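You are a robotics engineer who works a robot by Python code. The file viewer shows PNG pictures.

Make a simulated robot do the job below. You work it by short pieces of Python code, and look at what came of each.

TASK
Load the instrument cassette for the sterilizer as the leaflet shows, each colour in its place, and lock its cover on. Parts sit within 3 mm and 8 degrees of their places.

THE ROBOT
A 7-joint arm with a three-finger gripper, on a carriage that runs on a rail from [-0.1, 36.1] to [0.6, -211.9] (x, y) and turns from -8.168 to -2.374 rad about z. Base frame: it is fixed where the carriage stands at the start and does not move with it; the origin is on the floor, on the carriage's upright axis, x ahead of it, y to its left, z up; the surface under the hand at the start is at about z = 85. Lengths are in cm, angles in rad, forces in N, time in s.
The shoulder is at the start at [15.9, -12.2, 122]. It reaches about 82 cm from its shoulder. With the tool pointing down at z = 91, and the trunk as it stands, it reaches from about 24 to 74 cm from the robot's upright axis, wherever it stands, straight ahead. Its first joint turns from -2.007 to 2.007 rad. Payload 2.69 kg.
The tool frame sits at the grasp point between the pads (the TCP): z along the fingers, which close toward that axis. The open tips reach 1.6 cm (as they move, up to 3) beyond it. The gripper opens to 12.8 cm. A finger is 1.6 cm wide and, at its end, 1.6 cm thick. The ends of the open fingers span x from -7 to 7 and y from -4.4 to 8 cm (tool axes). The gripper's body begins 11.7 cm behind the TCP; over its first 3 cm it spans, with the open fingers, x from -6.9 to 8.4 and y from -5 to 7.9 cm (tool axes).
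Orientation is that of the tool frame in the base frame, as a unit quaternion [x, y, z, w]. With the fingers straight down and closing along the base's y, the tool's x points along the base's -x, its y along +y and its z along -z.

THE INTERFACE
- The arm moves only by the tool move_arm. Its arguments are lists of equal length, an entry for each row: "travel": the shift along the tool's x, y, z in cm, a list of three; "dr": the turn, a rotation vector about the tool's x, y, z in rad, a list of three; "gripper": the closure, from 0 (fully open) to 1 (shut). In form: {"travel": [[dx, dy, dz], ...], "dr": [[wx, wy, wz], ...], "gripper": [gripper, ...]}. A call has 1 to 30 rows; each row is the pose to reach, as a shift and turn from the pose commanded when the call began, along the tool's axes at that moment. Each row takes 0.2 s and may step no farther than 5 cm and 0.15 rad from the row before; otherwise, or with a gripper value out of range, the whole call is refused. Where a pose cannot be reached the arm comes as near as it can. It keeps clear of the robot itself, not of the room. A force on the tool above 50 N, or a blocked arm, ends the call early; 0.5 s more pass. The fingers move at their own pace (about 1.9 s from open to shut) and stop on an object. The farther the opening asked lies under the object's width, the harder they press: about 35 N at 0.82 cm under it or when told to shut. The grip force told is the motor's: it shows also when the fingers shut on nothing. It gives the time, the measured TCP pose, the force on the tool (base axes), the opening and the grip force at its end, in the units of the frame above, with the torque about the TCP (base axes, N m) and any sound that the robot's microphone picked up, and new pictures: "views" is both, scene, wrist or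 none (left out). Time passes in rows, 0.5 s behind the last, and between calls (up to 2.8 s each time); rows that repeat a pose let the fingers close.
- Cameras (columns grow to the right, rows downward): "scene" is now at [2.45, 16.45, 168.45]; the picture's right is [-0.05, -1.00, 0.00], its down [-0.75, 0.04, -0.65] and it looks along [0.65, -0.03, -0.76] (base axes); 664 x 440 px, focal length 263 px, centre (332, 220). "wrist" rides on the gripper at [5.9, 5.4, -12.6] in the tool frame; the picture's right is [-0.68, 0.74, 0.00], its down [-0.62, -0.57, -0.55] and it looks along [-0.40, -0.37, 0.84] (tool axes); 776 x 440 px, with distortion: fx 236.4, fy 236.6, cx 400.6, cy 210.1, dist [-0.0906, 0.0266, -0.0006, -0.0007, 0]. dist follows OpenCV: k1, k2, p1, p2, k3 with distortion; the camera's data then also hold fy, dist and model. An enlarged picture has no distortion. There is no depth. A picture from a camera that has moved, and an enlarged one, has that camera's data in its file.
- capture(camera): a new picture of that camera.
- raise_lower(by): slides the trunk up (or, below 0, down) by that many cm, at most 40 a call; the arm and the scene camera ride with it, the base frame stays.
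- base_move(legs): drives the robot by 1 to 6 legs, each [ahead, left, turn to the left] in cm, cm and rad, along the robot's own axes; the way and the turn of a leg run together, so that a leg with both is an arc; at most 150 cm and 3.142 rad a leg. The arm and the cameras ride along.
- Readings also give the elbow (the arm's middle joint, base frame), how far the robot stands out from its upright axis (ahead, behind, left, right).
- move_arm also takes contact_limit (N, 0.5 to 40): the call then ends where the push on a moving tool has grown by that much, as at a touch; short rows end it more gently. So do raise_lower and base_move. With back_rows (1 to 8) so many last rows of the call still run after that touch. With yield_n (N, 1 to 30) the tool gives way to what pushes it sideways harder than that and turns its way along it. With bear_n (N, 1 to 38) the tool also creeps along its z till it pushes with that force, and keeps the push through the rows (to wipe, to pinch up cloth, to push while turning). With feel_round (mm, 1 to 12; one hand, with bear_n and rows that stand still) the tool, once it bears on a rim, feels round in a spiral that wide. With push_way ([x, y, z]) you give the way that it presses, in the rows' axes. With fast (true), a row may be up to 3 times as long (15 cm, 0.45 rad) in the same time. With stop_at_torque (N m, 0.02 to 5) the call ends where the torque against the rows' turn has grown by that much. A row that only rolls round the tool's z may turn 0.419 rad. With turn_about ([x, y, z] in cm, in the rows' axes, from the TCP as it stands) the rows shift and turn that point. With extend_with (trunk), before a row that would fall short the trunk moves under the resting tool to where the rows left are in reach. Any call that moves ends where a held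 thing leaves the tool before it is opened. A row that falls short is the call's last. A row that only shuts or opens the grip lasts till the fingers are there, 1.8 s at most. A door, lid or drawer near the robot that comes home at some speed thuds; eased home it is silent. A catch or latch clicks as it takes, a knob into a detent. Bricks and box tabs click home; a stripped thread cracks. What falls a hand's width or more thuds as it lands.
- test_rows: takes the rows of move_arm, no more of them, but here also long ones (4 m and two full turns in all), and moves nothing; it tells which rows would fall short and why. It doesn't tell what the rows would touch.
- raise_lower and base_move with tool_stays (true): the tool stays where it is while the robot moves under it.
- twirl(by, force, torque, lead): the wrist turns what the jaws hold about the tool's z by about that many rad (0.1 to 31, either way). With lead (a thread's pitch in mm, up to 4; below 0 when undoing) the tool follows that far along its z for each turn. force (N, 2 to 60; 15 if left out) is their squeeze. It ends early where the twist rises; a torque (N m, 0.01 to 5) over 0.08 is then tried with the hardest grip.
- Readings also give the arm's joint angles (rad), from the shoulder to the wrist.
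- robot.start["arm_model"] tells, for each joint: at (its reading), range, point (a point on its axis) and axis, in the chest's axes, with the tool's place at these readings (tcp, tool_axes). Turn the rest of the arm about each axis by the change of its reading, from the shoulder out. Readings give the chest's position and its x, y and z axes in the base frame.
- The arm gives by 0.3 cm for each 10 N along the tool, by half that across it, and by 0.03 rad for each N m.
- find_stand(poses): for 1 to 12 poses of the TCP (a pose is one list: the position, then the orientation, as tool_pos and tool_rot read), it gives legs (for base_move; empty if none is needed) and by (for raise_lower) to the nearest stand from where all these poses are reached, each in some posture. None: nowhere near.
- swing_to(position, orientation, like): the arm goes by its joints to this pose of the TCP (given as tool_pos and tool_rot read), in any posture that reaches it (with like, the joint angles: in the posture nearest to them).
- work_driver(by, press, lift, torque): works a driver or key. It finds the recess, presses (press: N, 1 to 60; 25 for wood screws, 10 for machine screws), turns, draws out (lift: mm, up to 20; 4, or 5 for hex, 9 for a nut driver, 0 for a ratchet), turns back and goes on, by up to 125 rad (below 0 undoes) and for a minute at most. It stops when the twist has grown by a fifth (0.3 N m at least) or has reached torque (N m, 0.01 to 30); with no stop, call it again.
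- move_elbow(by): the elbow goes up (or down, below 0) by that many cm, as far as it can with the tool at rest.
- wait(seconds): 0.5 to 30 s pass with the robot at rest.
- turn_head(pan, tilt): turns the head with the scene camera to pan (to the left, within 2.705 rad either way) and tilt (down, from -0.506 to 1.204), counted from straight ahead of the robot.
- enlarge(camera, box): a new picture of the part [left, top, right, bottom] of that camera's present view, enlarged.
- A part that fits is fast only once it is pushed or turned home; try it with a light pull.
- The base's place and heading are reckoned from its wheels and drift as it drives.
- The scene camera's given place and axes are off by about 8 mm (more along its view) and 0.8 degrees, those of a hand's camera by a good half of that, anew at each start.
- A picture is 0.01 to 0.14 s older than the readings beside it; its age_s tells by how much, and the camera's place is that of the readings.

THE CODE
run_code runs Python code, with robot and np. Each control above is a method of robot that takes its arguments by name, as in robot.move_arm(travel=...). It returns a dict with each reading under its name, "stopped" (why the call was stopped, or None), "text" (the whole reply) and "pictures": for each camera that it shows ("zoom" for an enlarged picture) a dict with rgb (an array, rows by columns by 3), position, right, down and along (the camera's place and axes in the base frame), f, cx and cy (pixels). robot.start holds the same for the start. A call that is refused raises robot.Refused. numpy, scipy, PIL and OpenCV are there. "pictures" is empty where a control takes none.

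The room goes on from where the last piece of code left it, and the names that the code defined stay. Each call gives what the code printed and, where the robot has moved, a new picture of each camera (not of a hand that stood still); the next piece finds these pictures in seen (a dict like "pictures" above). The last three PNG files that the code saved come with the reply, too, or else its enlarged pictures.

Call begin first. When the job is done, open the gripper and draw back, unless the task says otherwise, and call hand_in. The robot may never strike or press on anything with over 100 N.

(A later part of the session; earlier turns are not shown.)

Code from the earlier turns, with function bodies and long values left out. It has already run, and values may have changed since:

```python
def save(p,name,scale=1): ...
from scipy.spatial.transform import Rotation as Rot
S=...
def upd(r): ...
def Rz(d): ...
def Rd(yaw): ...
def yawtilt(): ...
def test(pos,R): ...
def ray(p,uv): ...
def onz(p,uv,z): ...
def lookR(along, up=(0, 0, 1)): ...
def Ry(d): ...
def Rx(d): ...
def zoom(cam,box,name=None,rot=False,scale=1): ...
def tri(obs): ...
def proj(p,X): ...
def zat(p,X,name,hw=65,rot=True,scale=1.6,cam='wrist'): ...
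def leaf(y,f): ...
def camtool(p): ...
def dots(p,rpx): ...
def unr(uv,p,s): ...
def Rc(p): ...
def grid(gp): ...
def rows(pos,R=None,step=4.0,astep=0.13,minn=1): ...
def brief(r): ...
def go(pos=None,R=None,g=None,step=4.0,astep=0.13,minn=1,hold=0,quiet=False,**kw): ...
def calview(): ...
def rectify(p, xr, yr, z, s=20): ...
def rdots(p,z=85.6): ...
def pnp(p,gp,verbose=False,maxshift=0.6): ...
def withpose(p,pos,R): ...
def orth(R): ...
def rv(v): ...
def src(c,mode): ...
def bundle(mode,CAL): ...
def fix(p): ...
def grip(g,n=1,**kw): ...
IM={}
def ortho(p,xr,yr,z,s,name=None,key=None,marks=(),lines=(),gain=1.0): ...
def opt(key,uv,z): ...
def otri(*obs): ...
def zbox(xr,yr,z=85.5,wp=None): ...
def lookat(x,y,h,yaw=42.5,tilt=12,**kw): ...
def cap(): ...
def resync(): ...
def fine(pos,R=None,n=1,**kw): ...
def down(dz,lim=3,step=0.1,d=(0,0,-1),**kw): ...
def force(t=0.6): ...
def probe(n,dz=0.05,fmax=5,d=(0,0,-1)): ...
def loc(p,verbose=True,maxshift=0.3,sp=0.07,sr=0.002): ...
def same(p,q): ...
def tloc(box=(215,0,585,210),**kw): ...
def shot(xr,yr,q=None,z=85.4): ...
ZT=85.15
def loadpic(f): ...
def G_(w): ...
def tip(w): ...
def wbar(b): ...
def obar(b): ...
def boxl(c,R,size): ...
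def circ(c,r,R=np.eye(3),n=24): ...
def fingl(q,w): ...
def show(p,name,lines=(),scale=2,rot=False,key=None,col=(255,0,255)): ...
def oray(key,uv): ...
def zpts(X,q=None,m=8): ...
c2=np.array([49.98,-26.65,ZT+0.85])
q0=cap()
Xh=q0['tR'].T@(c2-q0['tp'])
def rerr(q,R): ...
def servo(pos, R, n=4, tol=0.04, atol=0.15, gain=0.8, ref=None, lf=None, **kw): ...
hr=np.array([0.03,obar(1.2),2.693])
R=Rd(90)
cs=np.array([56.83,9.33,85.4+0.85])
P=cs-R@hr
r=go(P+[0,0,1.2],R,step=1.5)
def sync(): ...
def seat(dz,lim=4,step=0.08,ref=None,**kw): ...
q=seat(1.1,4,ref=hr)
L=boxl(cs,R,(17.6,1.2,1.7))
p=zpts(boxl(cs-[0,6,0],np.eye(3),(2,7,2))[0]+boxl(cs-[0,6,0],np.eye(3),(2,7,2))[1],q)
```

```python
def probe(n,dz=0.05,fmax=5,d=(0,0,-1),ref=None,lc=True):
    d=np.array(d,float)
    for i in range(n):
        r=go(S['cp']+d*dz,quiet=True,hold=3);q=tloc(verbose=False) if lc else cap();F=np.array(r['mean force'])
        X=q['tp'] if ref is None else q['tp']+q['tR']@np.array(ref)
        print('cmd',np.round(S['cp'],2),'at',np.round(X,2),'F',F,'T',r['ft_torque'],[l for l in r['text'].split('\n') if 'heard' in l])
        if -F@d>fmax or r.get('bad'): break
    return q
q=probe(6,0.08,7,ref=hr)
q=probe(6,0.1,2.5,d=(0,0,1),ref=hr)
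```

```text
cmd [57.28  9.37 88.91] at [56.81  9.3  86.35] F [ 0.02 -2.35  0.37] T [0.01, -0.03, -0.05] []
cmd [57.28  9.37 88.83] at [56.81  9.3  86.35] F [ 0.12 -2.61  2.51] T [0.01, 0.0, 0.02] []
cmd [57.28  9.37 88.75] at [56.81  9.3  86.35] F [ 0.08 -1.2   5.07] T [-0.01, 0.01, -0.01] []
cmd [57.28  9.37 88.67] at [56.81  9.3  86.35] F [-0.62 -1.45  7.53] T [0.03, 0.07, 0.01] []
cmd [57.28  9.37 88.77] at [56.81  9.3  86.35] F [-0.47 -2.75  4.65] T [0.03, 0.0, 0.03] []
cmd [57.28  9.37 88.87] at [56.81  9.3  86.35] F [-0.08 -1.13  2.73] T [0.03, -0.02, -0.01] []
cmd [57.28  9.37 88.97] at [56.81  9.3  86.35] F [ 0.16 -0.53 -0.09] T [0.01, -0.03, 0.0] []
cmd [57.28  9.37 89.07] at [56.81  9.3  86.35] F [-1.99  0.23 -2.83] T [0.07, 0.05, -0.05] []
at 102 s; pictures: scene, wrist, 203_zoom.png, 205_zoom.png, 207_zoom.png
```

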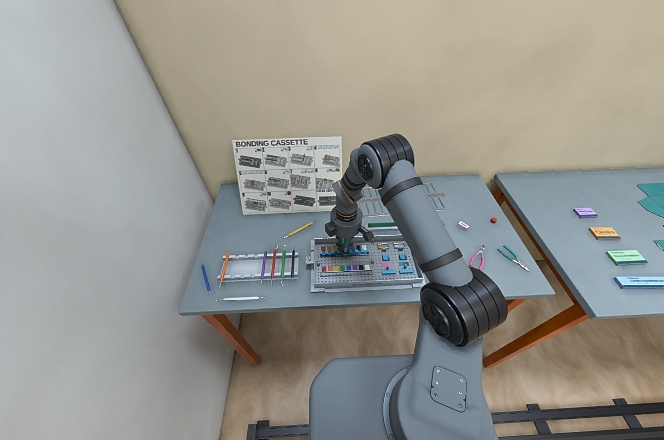

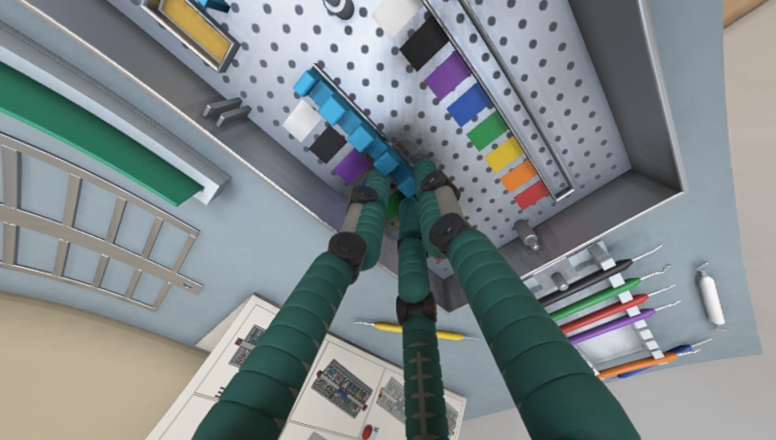

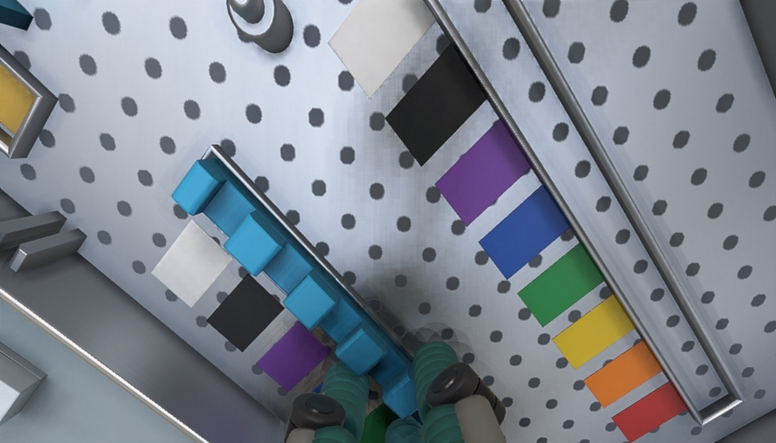

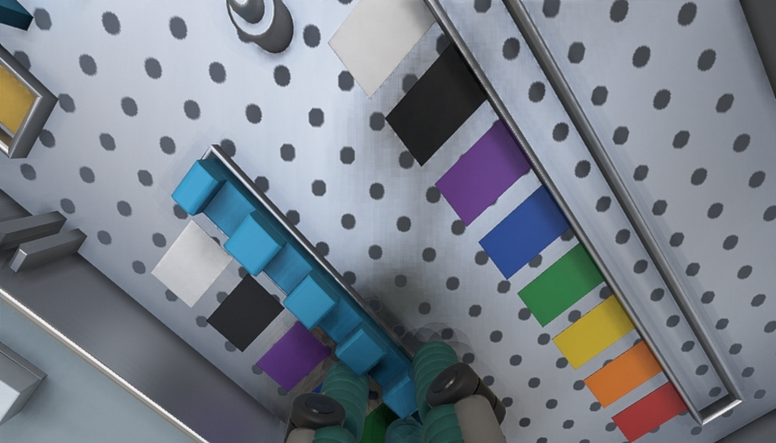

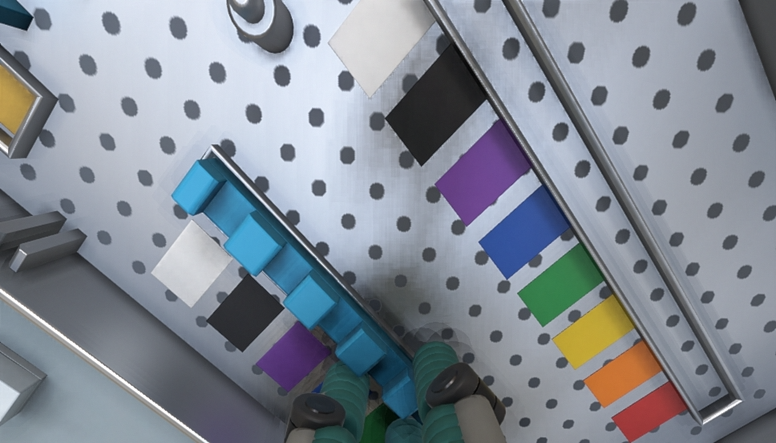

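```python
r=go(S['cp']-[0,0,0.1],quiet=True)
r=grip(G_(3.2),2);r=go(S['cp']+[0,0,8],step=2,g=G_(3.6))
c1=np.array([53.63,-21.3,ZT+0.85]);a1=-2.74;R=Rd(a1)
P=c1-obar(1.2)*R[:,1]-2.2*R[:,0];P[2]=ZT+0.7+tip(wbar(1.2));print(P)
r=go(P+[0,0,9],R,step=3)
r=fine(P+[0,0,2.0],R,step=2)
q=cap();L=boxl(c1,Rz(a1),(17.6,1.2,1.7));p=zpts(np.vstack(L),q)
show(p,'a.png',L+fingl(q,3.6),scale=1.6)
```

```text
t 104.8 pos [57.3, 9.24, 97.04] cmd [57.28  9.37 96.97] yaw/tilt [90.   0.2] F [-0.2, -0.2, 0.4] T [0.0, 0.05, -0.02] w 3.63 ff 0.0 stop None
[ 55.805 -21.871  88.691]
t 107.8 pos [55.82, -21.88, 97.69] cmd [ 55.81 -21.87  97.69] yaw/tilt [-3.   0.3] F [-0.1, -0.2, 0.1] T [-0.02, -0.03, -0.01] w 3.63 ff 0.0 stop None
at [ 55.92  -21.957  90.633] rot err [ 0.311 -0.252 -0.205] F [0.1, 0.4, 0.0] w 3.63 ff 0.0
at 110 s; pictures: scene, wrist, a.png
```

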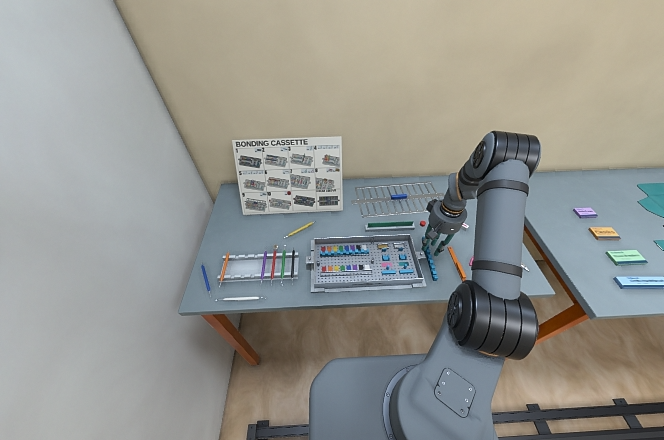

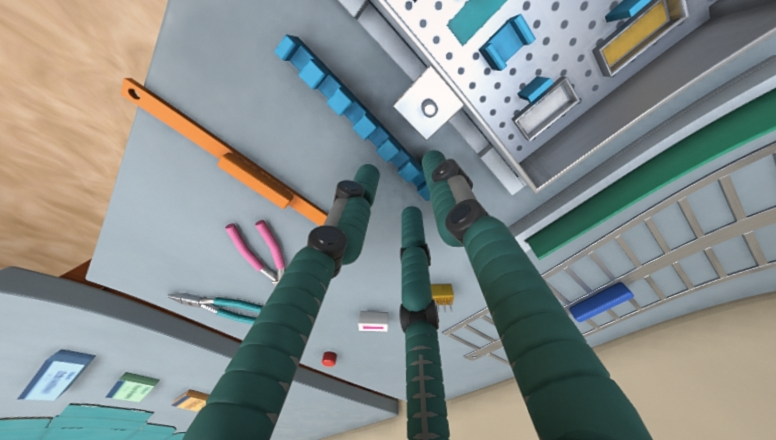

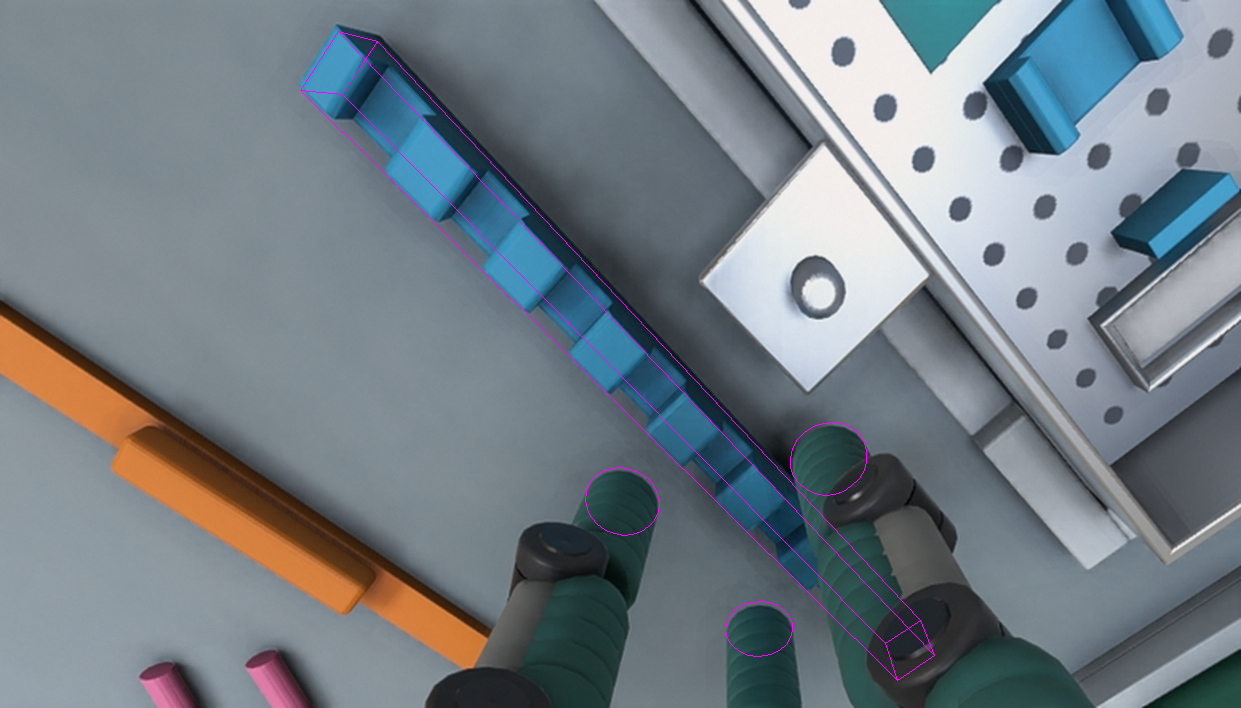

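```python
r=go(P+[-0.1,0.1,0],R,step=0.5,contact_limit=5)
r=grip(G_(1.7),3);brief(r);q0=cap();print(q0['tp'],force())
r=go(S['cp']+[0,0,2],step=0.7)
q=cap();Xh=q0['tR'].T@(c1-q0['tp']);print(Xh)
hr=np.array([Xh[0],obar(1.2),Xh[2]])
L=boxl(q['tp']+q['tR']@hr,q['tR'],(17.6,1.2,1.7));p=zpts([q['tp']+q['tR']@(hr+[x,0,0]) for x in(-1,9)],q)
show(p,'a.png',L,scale=1.6,key='h')
```

```text
t 111.2 pos [55.74, -21.8, 88.72] cmd [ 55.71 -21.77  88.69] yaw/tilt [-2.9  0.5] F [-0.2, -0.5, 0.4] T [0.0, 0.02, 0.03] w 3.63 ff 0.1 stop None
t 112.4 pos [55.75, -21.81, 88.72] cmd [ 55.71 -21.77  88.69] yaw/tilt [-2.9  0.5] F [0.4, -0.3, 0.4] T [0.0, 0.01, 0.0] w 2.12 ff 13.1 stop None
   > mean force: [0.34, -0.09, 0.14]
[ 55.783 -21.818  88.651] [ 0.44 -0.16 -0.01]
t 114.1 pos [55.77, -21.86, 90.56] cmd [ 55.71 -21.77  90.69] yaw/tilt [-2.9  0.5] F [-0.2, 0.0, -0.3] T [0.0, -0.01, -0.02] w 2.12 ff 12.5 stop None
[2.188 0.395 2.643]
at 114 s; pictures: scene, wrist, a.png
```

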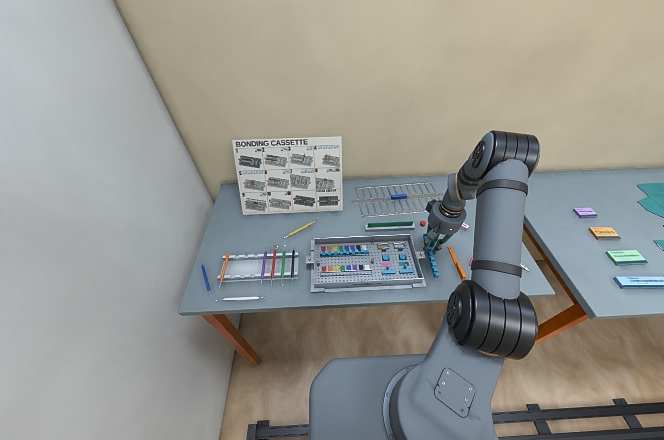

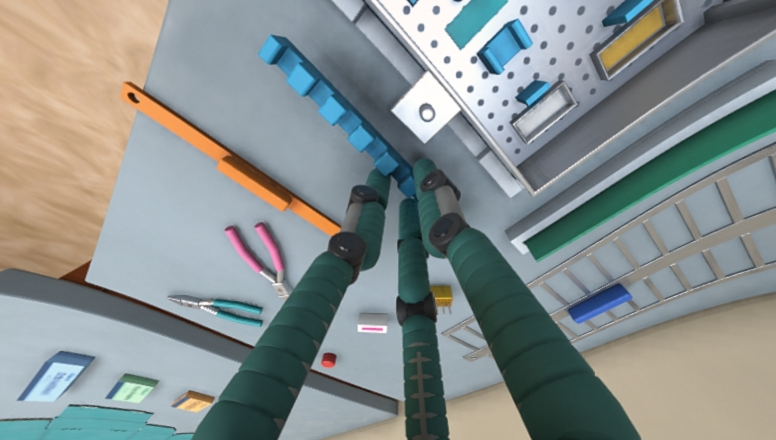

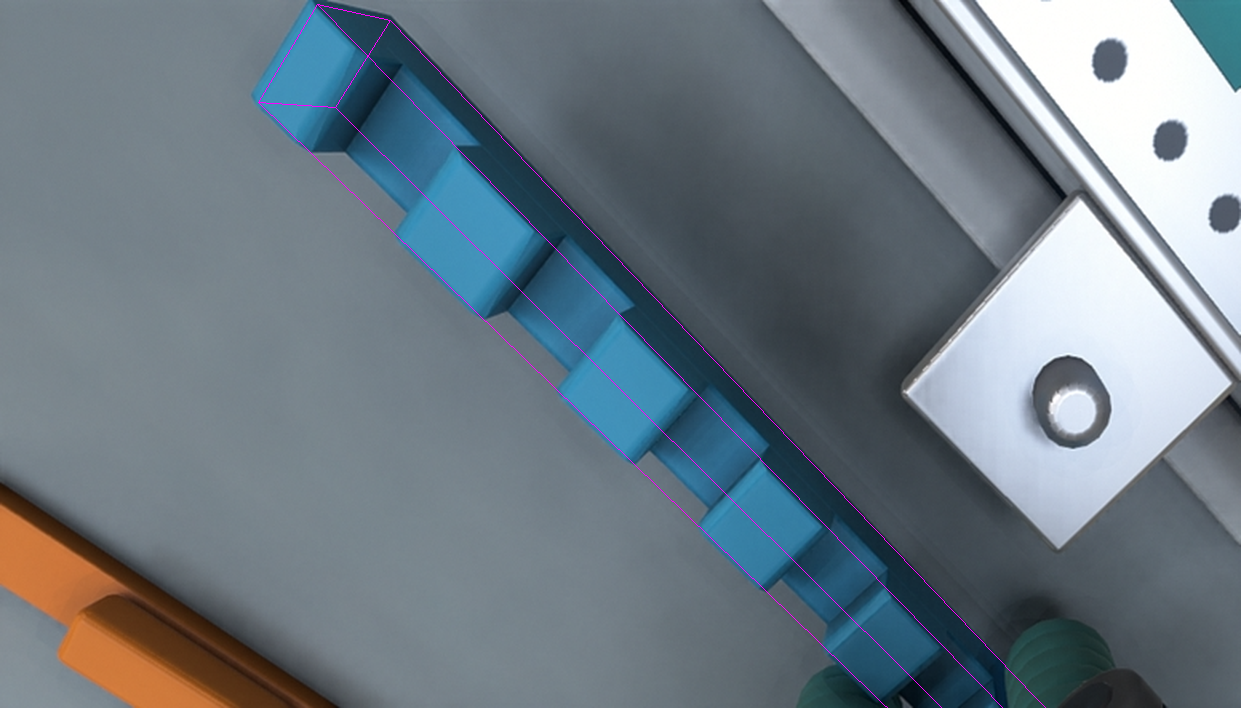

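```python
r=go(S['cp']+[0,0,6.5],quiet=True)
hr=np.array([2.25,obar(1.2),2.62]);R=Rd(90)
cs=np.array([48.82,9.32,85.45+0.85]);P=cs-R@hr;print(P)
r=go(P+[0,0,8],R,step=3,quiet=True)
r=go(P+[0,0,1.2],R,step=1.5)
q=servo(P+[0,0,0.85],R,ref=hr,n=5)
q=seat(1.1,4,ref=hr);print(cs)
L=boxl(cs,R,(17.6,1.2,1.7));p=zpts([cs-[0,9,0],cs+[0,2,0]],q)
show(p,'a.png',L,scale=1.4)
```

```text
[49.287 11.57  88.92 ]
t 119.4 pos [49.46, 11.57, 90.14] cmd [49.29 11.57 90.12] yaw/tilt [89.8  0.6] F [0.4, 0.0, -1.2] T [0.0, -0.01, 0.02] w 2.12 ff 12.0 stop None
  servo 0 err [ 0.145 -0.017  0.471] rot [ 0.36 -0.31 -0.13] nd 71
  servo 1 err [-0.004 -0.052  0.063] rot [-0.03 -0.03  0.11] nd 70
  servo 2 err [-0.02  -0.03   0.093] rot [-0.04 -0.01  0.13] nd 70
t 124.0 pos [49.23, 11.53, 88.99] cmd [49.19 11.64 88.58] yaw/tilt [90.2  0.1] F [-0.6, -0.3, -0.6] T [0.01, 0.02, -0.02] w 2.12 ff 12.4 stop stopped in row 13: the force on the tool changed by as much as was asked; the commanded pose now lies on the row's line, as far along as the tool got
   > heard: snap
   > stopped in row 13: the force on the tool changed by as much as was asked; the commanded pose now lies on the row's line, as far along as the tool got
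loc n 66 65 med 0.009 tp [49.279 11.525 89.038] dpos [-0.065 -0.017 -0.035] drot [-0.06  0.05  0.03]
ref at [48.814  9.272 86.419] F [-0.27  0.05  0.21] T [-0.01, 0.04, -0.02]
[48.82  9.32 86.3 ]
at 125 s; pictures: scene, wrist, a.png
```

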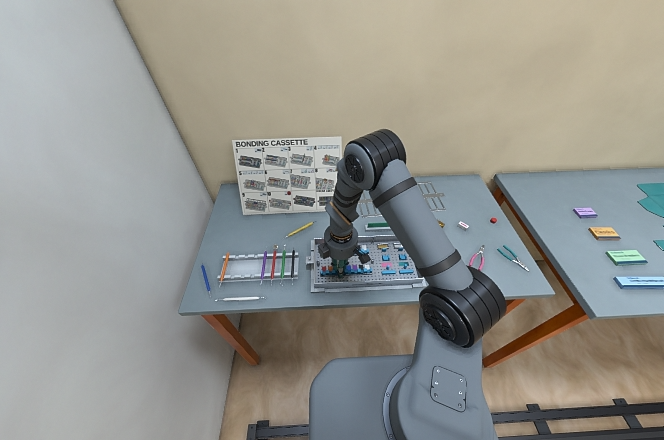

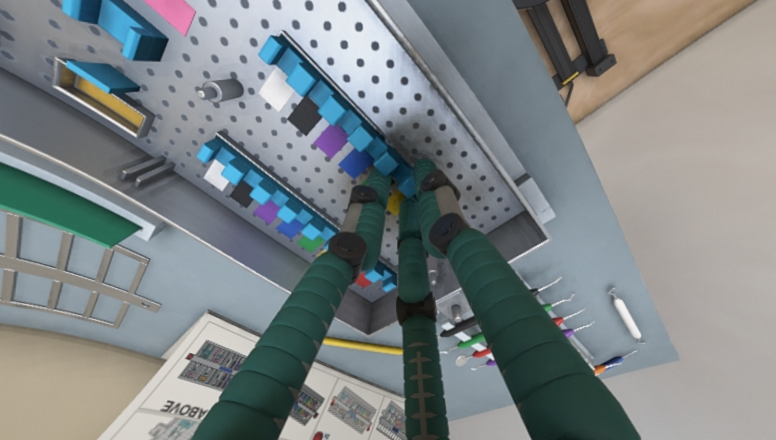

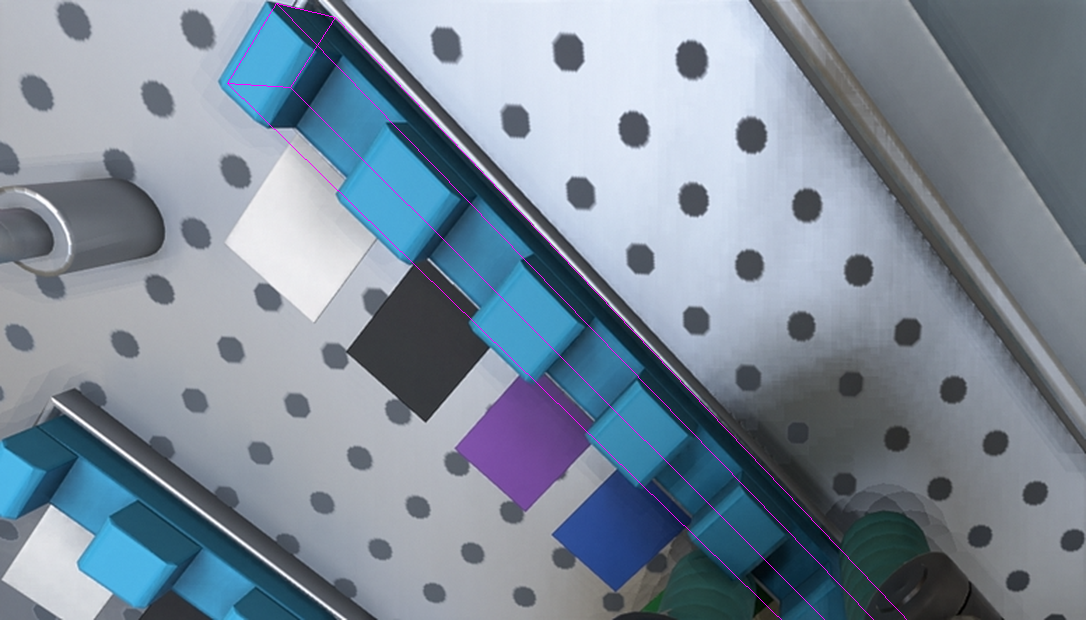

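```python
q=probe(2,0.1,5,ref=hr);r=go(S['cp']+[0,0,0.2],quiet=True)
r=grip(G_(3.2),2);r=go(S['cp']+[0,0,9],step=2,quiet=True)
r=go([60,-9,100],Rd(42.5),g=0.3,hold=2)
D1=shot((66,74),(-21,2));ortho(D1,(64,76),(-25,3),ZT,50,'a.png','D1')
r=go([68,-3,100],Rd(42.5),hold=2)
D2=shot((66,74),(-21,2));ortho(D2,(64,76),(-25,3),ZT,50,'b.png','D2')
```

```text
cmd [49.34 11.54 88.97] at [48.81  9.27 86.42] F [ 0.09 -0.17  2.74] T [-0.02, 0.05, -0.02] []
cmd [49.34 11.54 88.87] at [48.81  9.27 86.42] F [ 0.15 -0.41  5.7 ] T [-0.02, 0.03, -0.01] []
t 131.1 pos [60.05, -9.23, 99.97] cmd [ 60.  -9. 100.] yaw/tilt [42.2  0.1] F [0.7, 0.8, 0.4] T [-0.02, 0.02, -0.03] w 8.95 ff 0.1 stop None
   > mean force: [0.51, -0.23, -0.06]
t 132.5 pos [68.07, -2.99, 99.92] cmd [ 68.  -3. 100.] yaw/tilt [42.3  0.1] F [-0.2, -0.8, -1.0] T [-0.05, -0.01, 0.01] w 8.95 ff 0.0 stop None
   > mean force: [0.42, 0.3, 0.1]
at 132 s; pictures: scene, wrist, a.png, b.png
```

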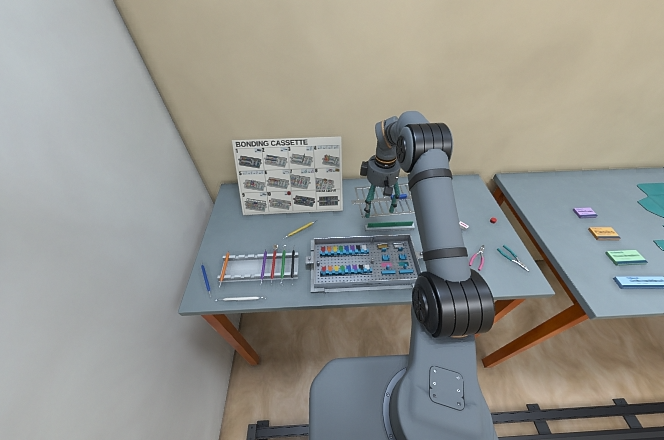

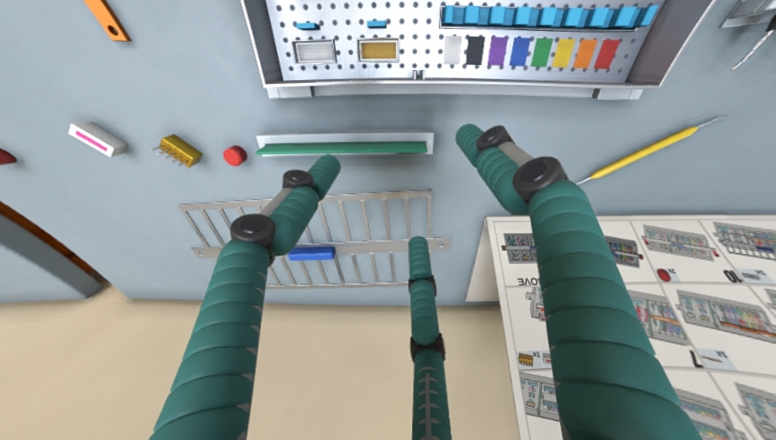

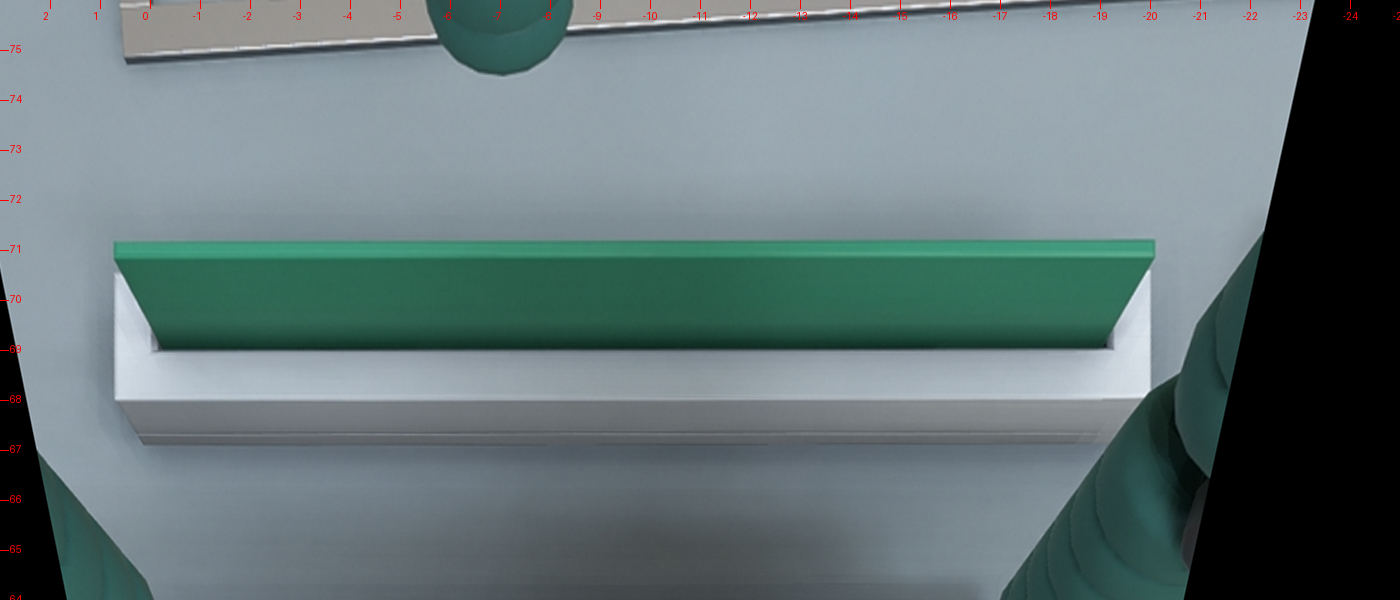

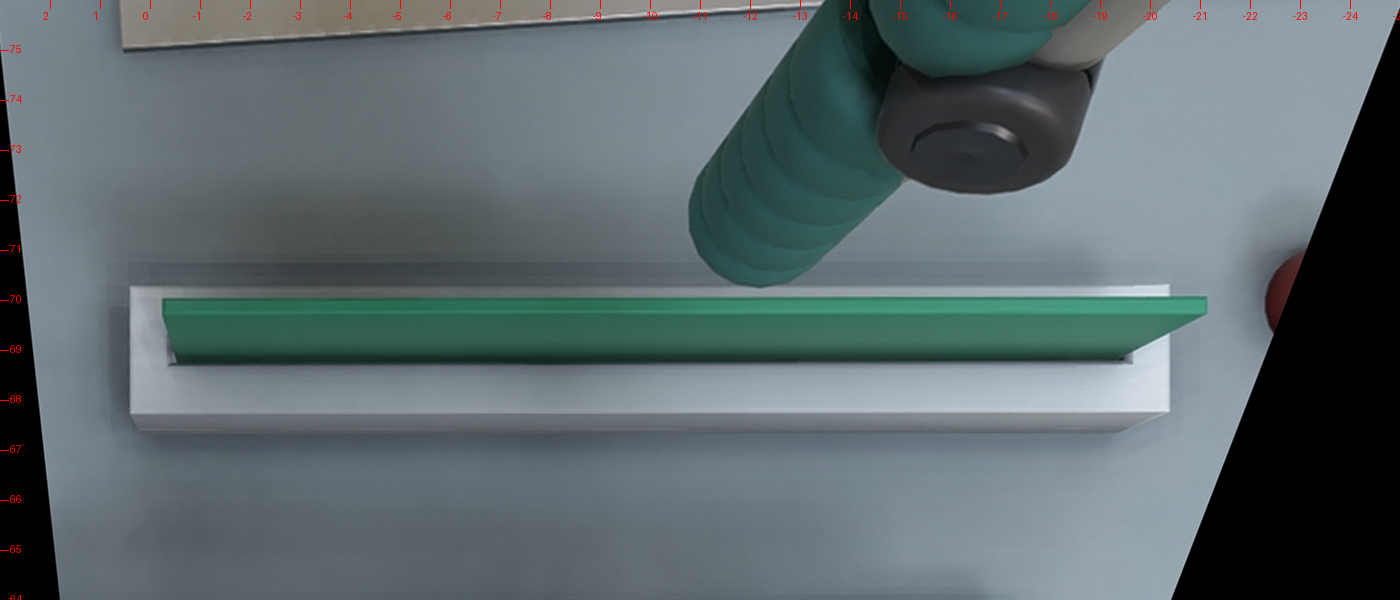

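```python
for n,a,b in [('top far L',(114,242),(162,298)),('top near L',(114,259),(162,314)),('top far R',(1155,240),(1207,296)),('top near R',(1155,257),(1207,312)),('stand top L',(115,401),(130,414)),('stand base L',(144,445),(139,433)),('cover corner',(125,64),(123,53))]:
    print(n,otri(('D1',a),('D2',b)))
C1=shot((74,96),(-36,4));ortho(C1,(72,98),(-40,6),ZT,30,'a.png','C1')
for yw in (90,-90): test([68.5,-9.6,91],Rd(yw))
for x in (76,80,83): test([x,-17,89],Rd(90))
print(S['last']['text'])
```

```text
top far L (array([68.83, -0.56, 88.53]), array([0.04, 0.04]))
top near L (array([68.56, -0.55, 88.5 ]), array([0.05, 0.05]))
top far R (array([ 68.82, -18.75,  88.63]), array([0.06, 0.06]))
top near R (array([ 68.55, -18.76,  88.6 ]), array([0.06, 0.06]))
stand top L (array([67.44,  0.31, 86.13]), array([0.04, 0.04]))
stand base L (array([67.49,  0.33, 84.48]), array([0.03, 0.03]))
cover corner (array([75.17,  0.64, 84.66]), array([0.05, 0.05]))
every row is in reach
every row is in reach
would fall short: row 2, 3 (row 2: the arm is stretched; short by 0.5 cm and 0.017 rad; no clear posture reaches the last pose from here; it does with the tool turned by [0.0, -0.262, 0.0] rad about the base axes; with extend_with the robot looks for a place from which the rows are in reach)
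would fall short: row 2, 3 (row 2: the arm is stretched; short by 4.2 cm and 0.157 rad; no clear posture reaches the last pose from here; it does with the tool turned by [0.0, -0.524, 0.0] rad about the base axes; with extend_with the robot looks for a place from which the rows are in reach)
would fall short: row 2, 3 (row 2: the arm is stretched; short by 6.6 cm and 0.227 rad; no clear posture reaches the last pose from here; it does with the tool turned by [0.0, -0.524, 0.0] rad about the base axes; with extend_with the robot looks for a place from which the rows are in reach)
time_s: 132.5
tool_pos: [68.07, -2.99, 99.92]
tool_rot: [-0.361, 0.933, 0.0, -0.001]
force: [-0.2, -0.8, -1.0]
mean force: [0.42, 0.3, 0.1]
ft_torque: [-0.05, -0.01, 0.01]
gripper_width: 8.95
finger_force: 0.0
joint angles: [0.325, -0.368, 0.972, 1.171, -0.323, 1.173, -1.014]
elbow: [46.77, -3.87, 137.43]
joints allow a turn about the tool's z of: [4.189, -1.92]
trunk travel left (down, up): [-85.9, 13.1]
robot x, y, heading: [-0.32, 0.45, 0.002]
stands out: [75.1, 21.9, 57.2, 232.9]
chest position: [-0.02, -0.02, 124.31]
chest axes: [[1.0, 0.0, -0.0002], [0.0, 1.0, -0.0001], [0.0002, 0.0001, 1.0]]
head pan, tilt: [-0.051, 0.857]
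at 132 s; pictures: scene, wrist, a.png
```

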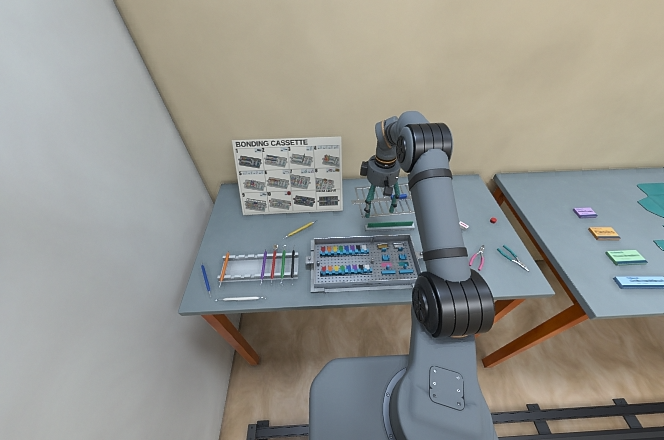

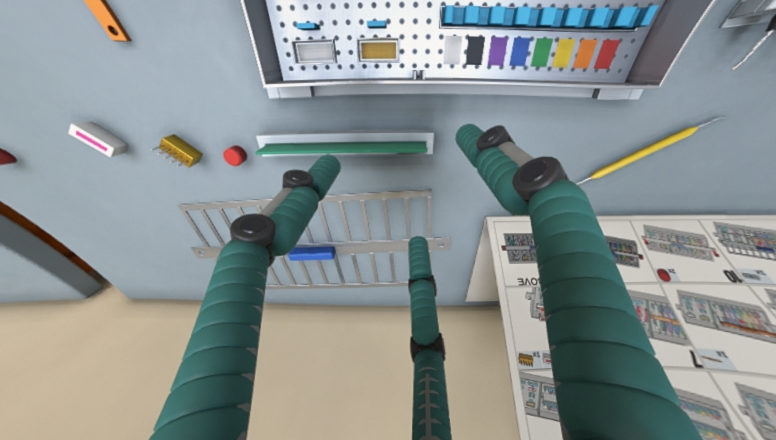

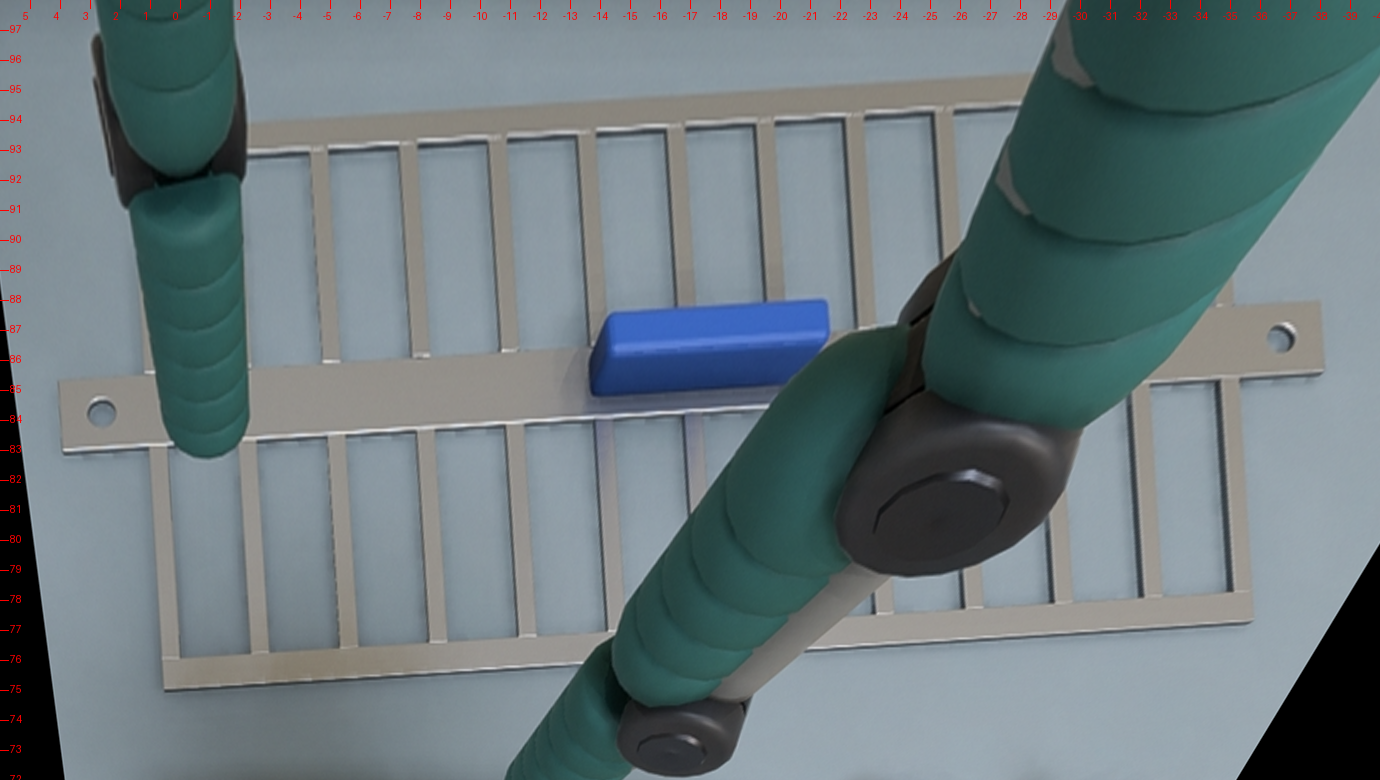

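```python
q=tloc();IM['D2']=(same(IM['D2'][0],q),)+IM['D2'][1:]
D2=shot((66,74),(-21,2),q);ortho(D2,(65,74),(-23,3),ZT,50,'a.png','D2')
r=go([58,-14,98],Rd(42.5),hold=2);q=tloc()
D1=shot((66,74),(-21,2),q);ortho(D1,(65,74),(-23,3),ZT,50,'b.png','D1')
```

```text
loc n 72 52 med 0.011 tp [67.963 -3.002 99.927] dpos [-0.226 -0.044 -0.045] drot [0.08 0.03 0.05]
t 134.1 pos [57.77, -13.99, 98.16] cmd [ 58. -14.  98.] yaw/tilt [42.3  0.1] F [0.0, 0.4, 0.2] T [0.01, -0.01, 0.01] w 8.95 ff 0.1 stop None
   > mean force: [-0.27, -0.24, 0.18]
loc n 104 98 med 0.009 tp [ 57.794 -13.887  98.178] dpos [-0.134  0.04   0.049] drot [0.03 0.02 0.09]
at 134 s; pictures: scene, wrist, a.png, b.png
```

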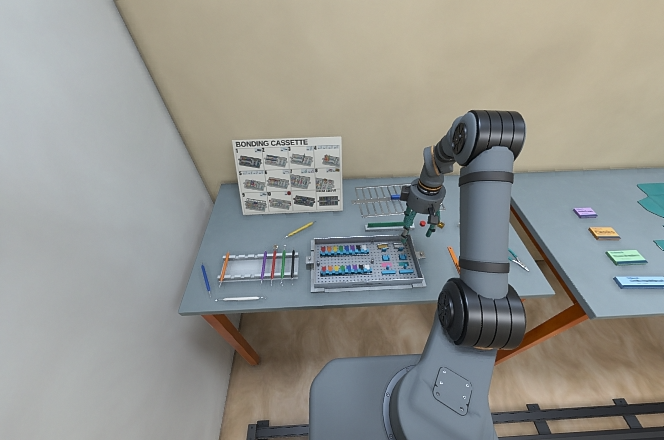

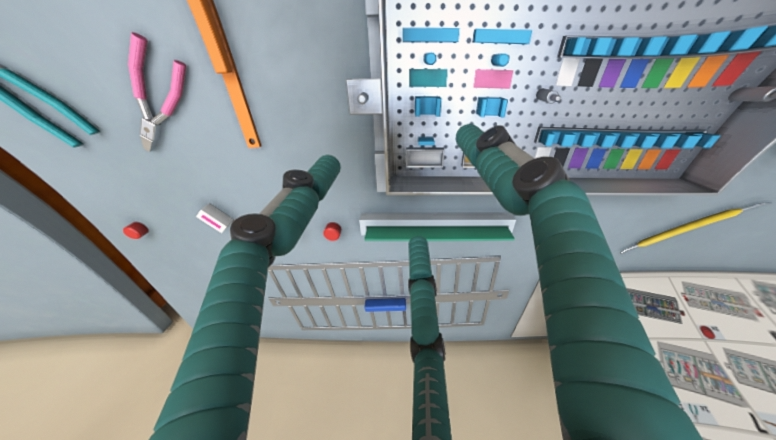

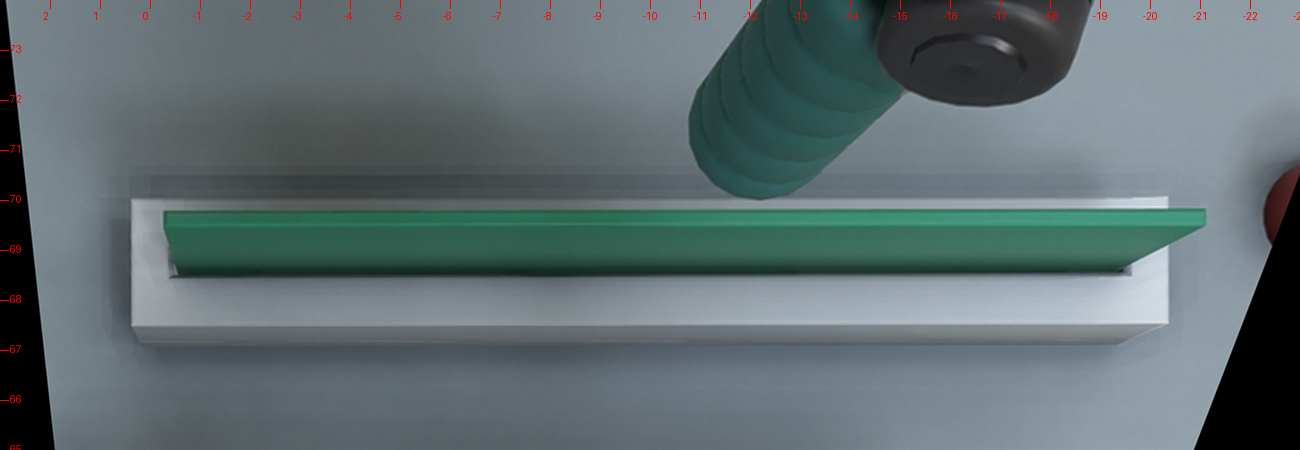

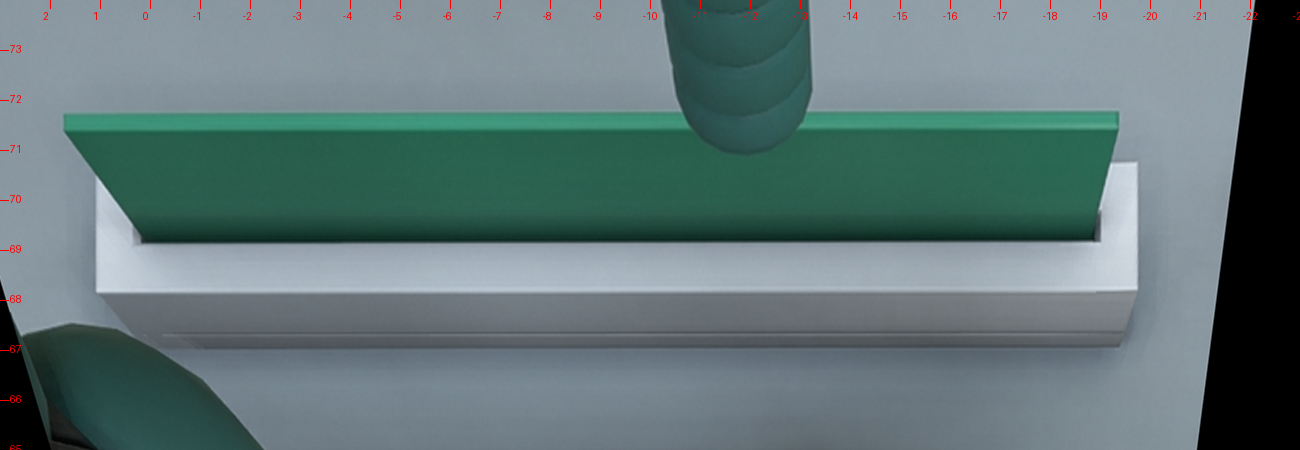

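```python
for n,a,b in [('top far L',(64,114),(164,211)),('top near L',(64,131),(164,227)),('top far R',(1119,111),(1206,209)),('top near R',(1119,128),(1206,225)),('stand top L',(96,293),(131,326)),('stand top R',(1137,291),(1168,324)),('stand base R',(1120,347),(1117,345))]:
    print(n,otri(('D1',a),('D2',b)))
cd=np.array([68.4,-9.63,87.15]);R=Rd(90)
P=cd-obar(0.3)*R[:,1]-2.2*R[:,0];P[2]=87.7+tip(wbar(0.3));print(P)
r=go(P+[0,0,5],R,g=G_(2.6),step=3)
q=servo(P+[0,0,1.8],R,n=3,tol=0.07,atol=0.3,box=(400,0,776,215))
L=boxl(cd,R,(17.85,0.3,3.5));p=zpts([cd-[0,9,2],cd+[0,4,2]],q)
show(p,'a.png',L+fingl(q,2.6),scale=1.6)
```

```text
top far L (array([68.44, -0.68, 88.99]), array([0., 0.]))
top near L (array([68.16, -0.67, 88.98]), array([0.01, 0.01]))
top far R (array([ 68.48, -18.55,  88.99]), array([0., 0.]))
top near R (array([ 68.21, -18.56,  88.98]), array([0., 0.]))
stand top L (array([67.09,  0.19, 86.63]), array([0., 0.]))
stand top R (array([ 67.12, -19.4 ,  86.63]), array([0., 0.]))
stand base R (array([ 67.14, -19.42,  85.03]), array([0.01, 0.01]))
[68.717 -7.43  90.358]
t 136.0 pos [68.63, -7.33, 95.24] cmd [68.72 -7.43 95.36] yaw/tilt [89.9  0.5] F [-1.0, 0.5, -0.7] T [-0.04, -0.03, 0.0] w 2.61 ff 0.0 stop None
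  servo 0 err [-0.141  0.132  3.117] rot [-0.14  0.51  0.  ] nd 130
  servo 1 err [-0.174  0.008  0.833] rot [-0.2  -0.05 -0.08] nd 125
  servo 2 err [0.117 0.044 0.116] rot [ 0.2  -0.03 -0.  ] nd 119
  servo 3 err [ 0.04  -0.092 -0.003] rot [-0.11 -0.13 -0.11] nd 121
at 138 s; pictures: scene, wrist, a.png
```

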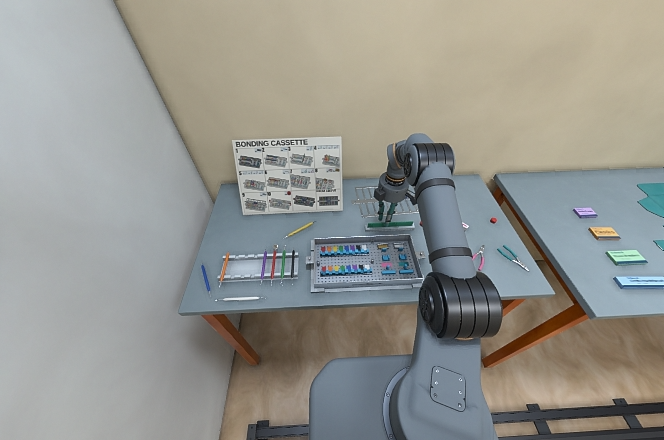

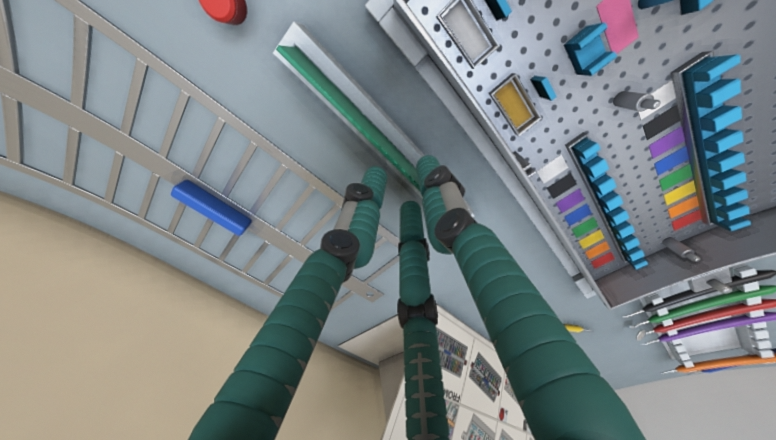

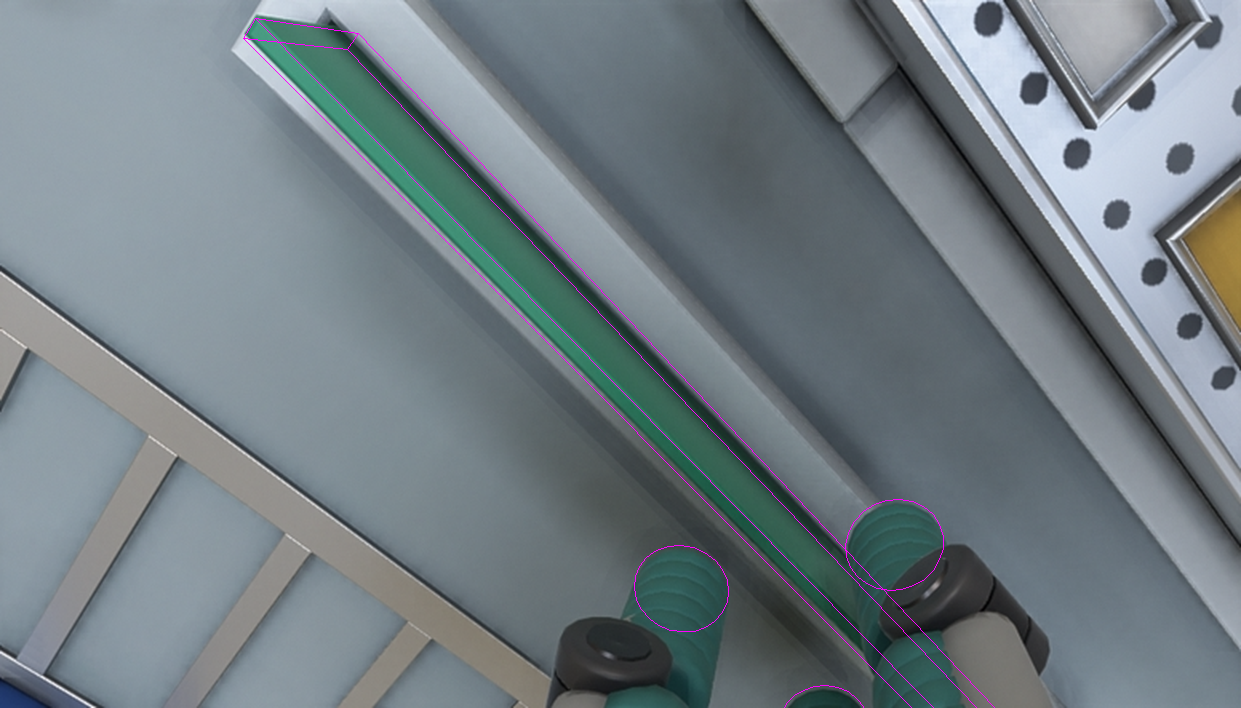

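```python
r=go(S['cp']+[-0.1,0.03,-1.8],step=0.4,contact_limit=5)
r=grip(G_(0.5),3);brief(r);q0=tloc(box=(400,0,776,215));print(force())
r=go(S['cp']+[0,0,2.5],step=0.3,contact_limit=8)
cd=np.array([68.32,-9.615,87.19])
q=tloc(box=(400,0,776,215));Xh=q0['tR'].T@(cd-q0['tp']);print(Xh)
hd=np.array([Xh[0],obar(0.3),Xh[2]])
L=boxl(q['tp']+q['tR']@hd,q['tR'],(17.87,0.3,3.6));p=zpts([q['tp']+q['tR']@(hd+[x,0,z]) for x in(1,9) for z in(-2,2)],q)
show(p,'a.png',L,scale=2,key='h')
```

```text
t 139.6 pos [68.58, -7.69, 90.29] cmd [68.77 -7.55 90.31] yaw/tilt [90.   0.2] F [0.1, -0.5, -0.5] T [-0.02, 0.02, 0.0] w 2.61 ff 0.1 stop None
t 140.8 pos [68.58, -7.69, 90.28] cmd [68.77 -7.55 90.31] yaw/tilt [90.   0.2] F [0.7, 0.0, 0.3] T [-0.01, 0.02, -0.04] w 0.93 ff 13.1 stop None
   > mean force: [0.1, 0.04, -0.15]
loc n 99 82 med 0.01 tp [68.616 -7.539 90.258] dpos [-0.116  0.157 -0.051] drot [0.06 0.15 0.09]
[ 0.01 -0.12  0.05]
t 143.6 pos [68.64, -7.7, 92.7] cmd [68.77 -7.55 92.81] yaw/tilt [90.   0.2] F [-0.6, 0.6, -0.8] T [-0.01, 0.02, -0.02] w 0.93 ff 12.6 stop None
loc n 133 121 med 0.01 tp [68.676 -7.59  92.69 ] dpos [-0.166 -0.033 -0.079] drot [-0.02  0.13  0.1 ]
[2.069 0.296 3.072]
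at 144 s; pictures: scene, wrist, a.png
```

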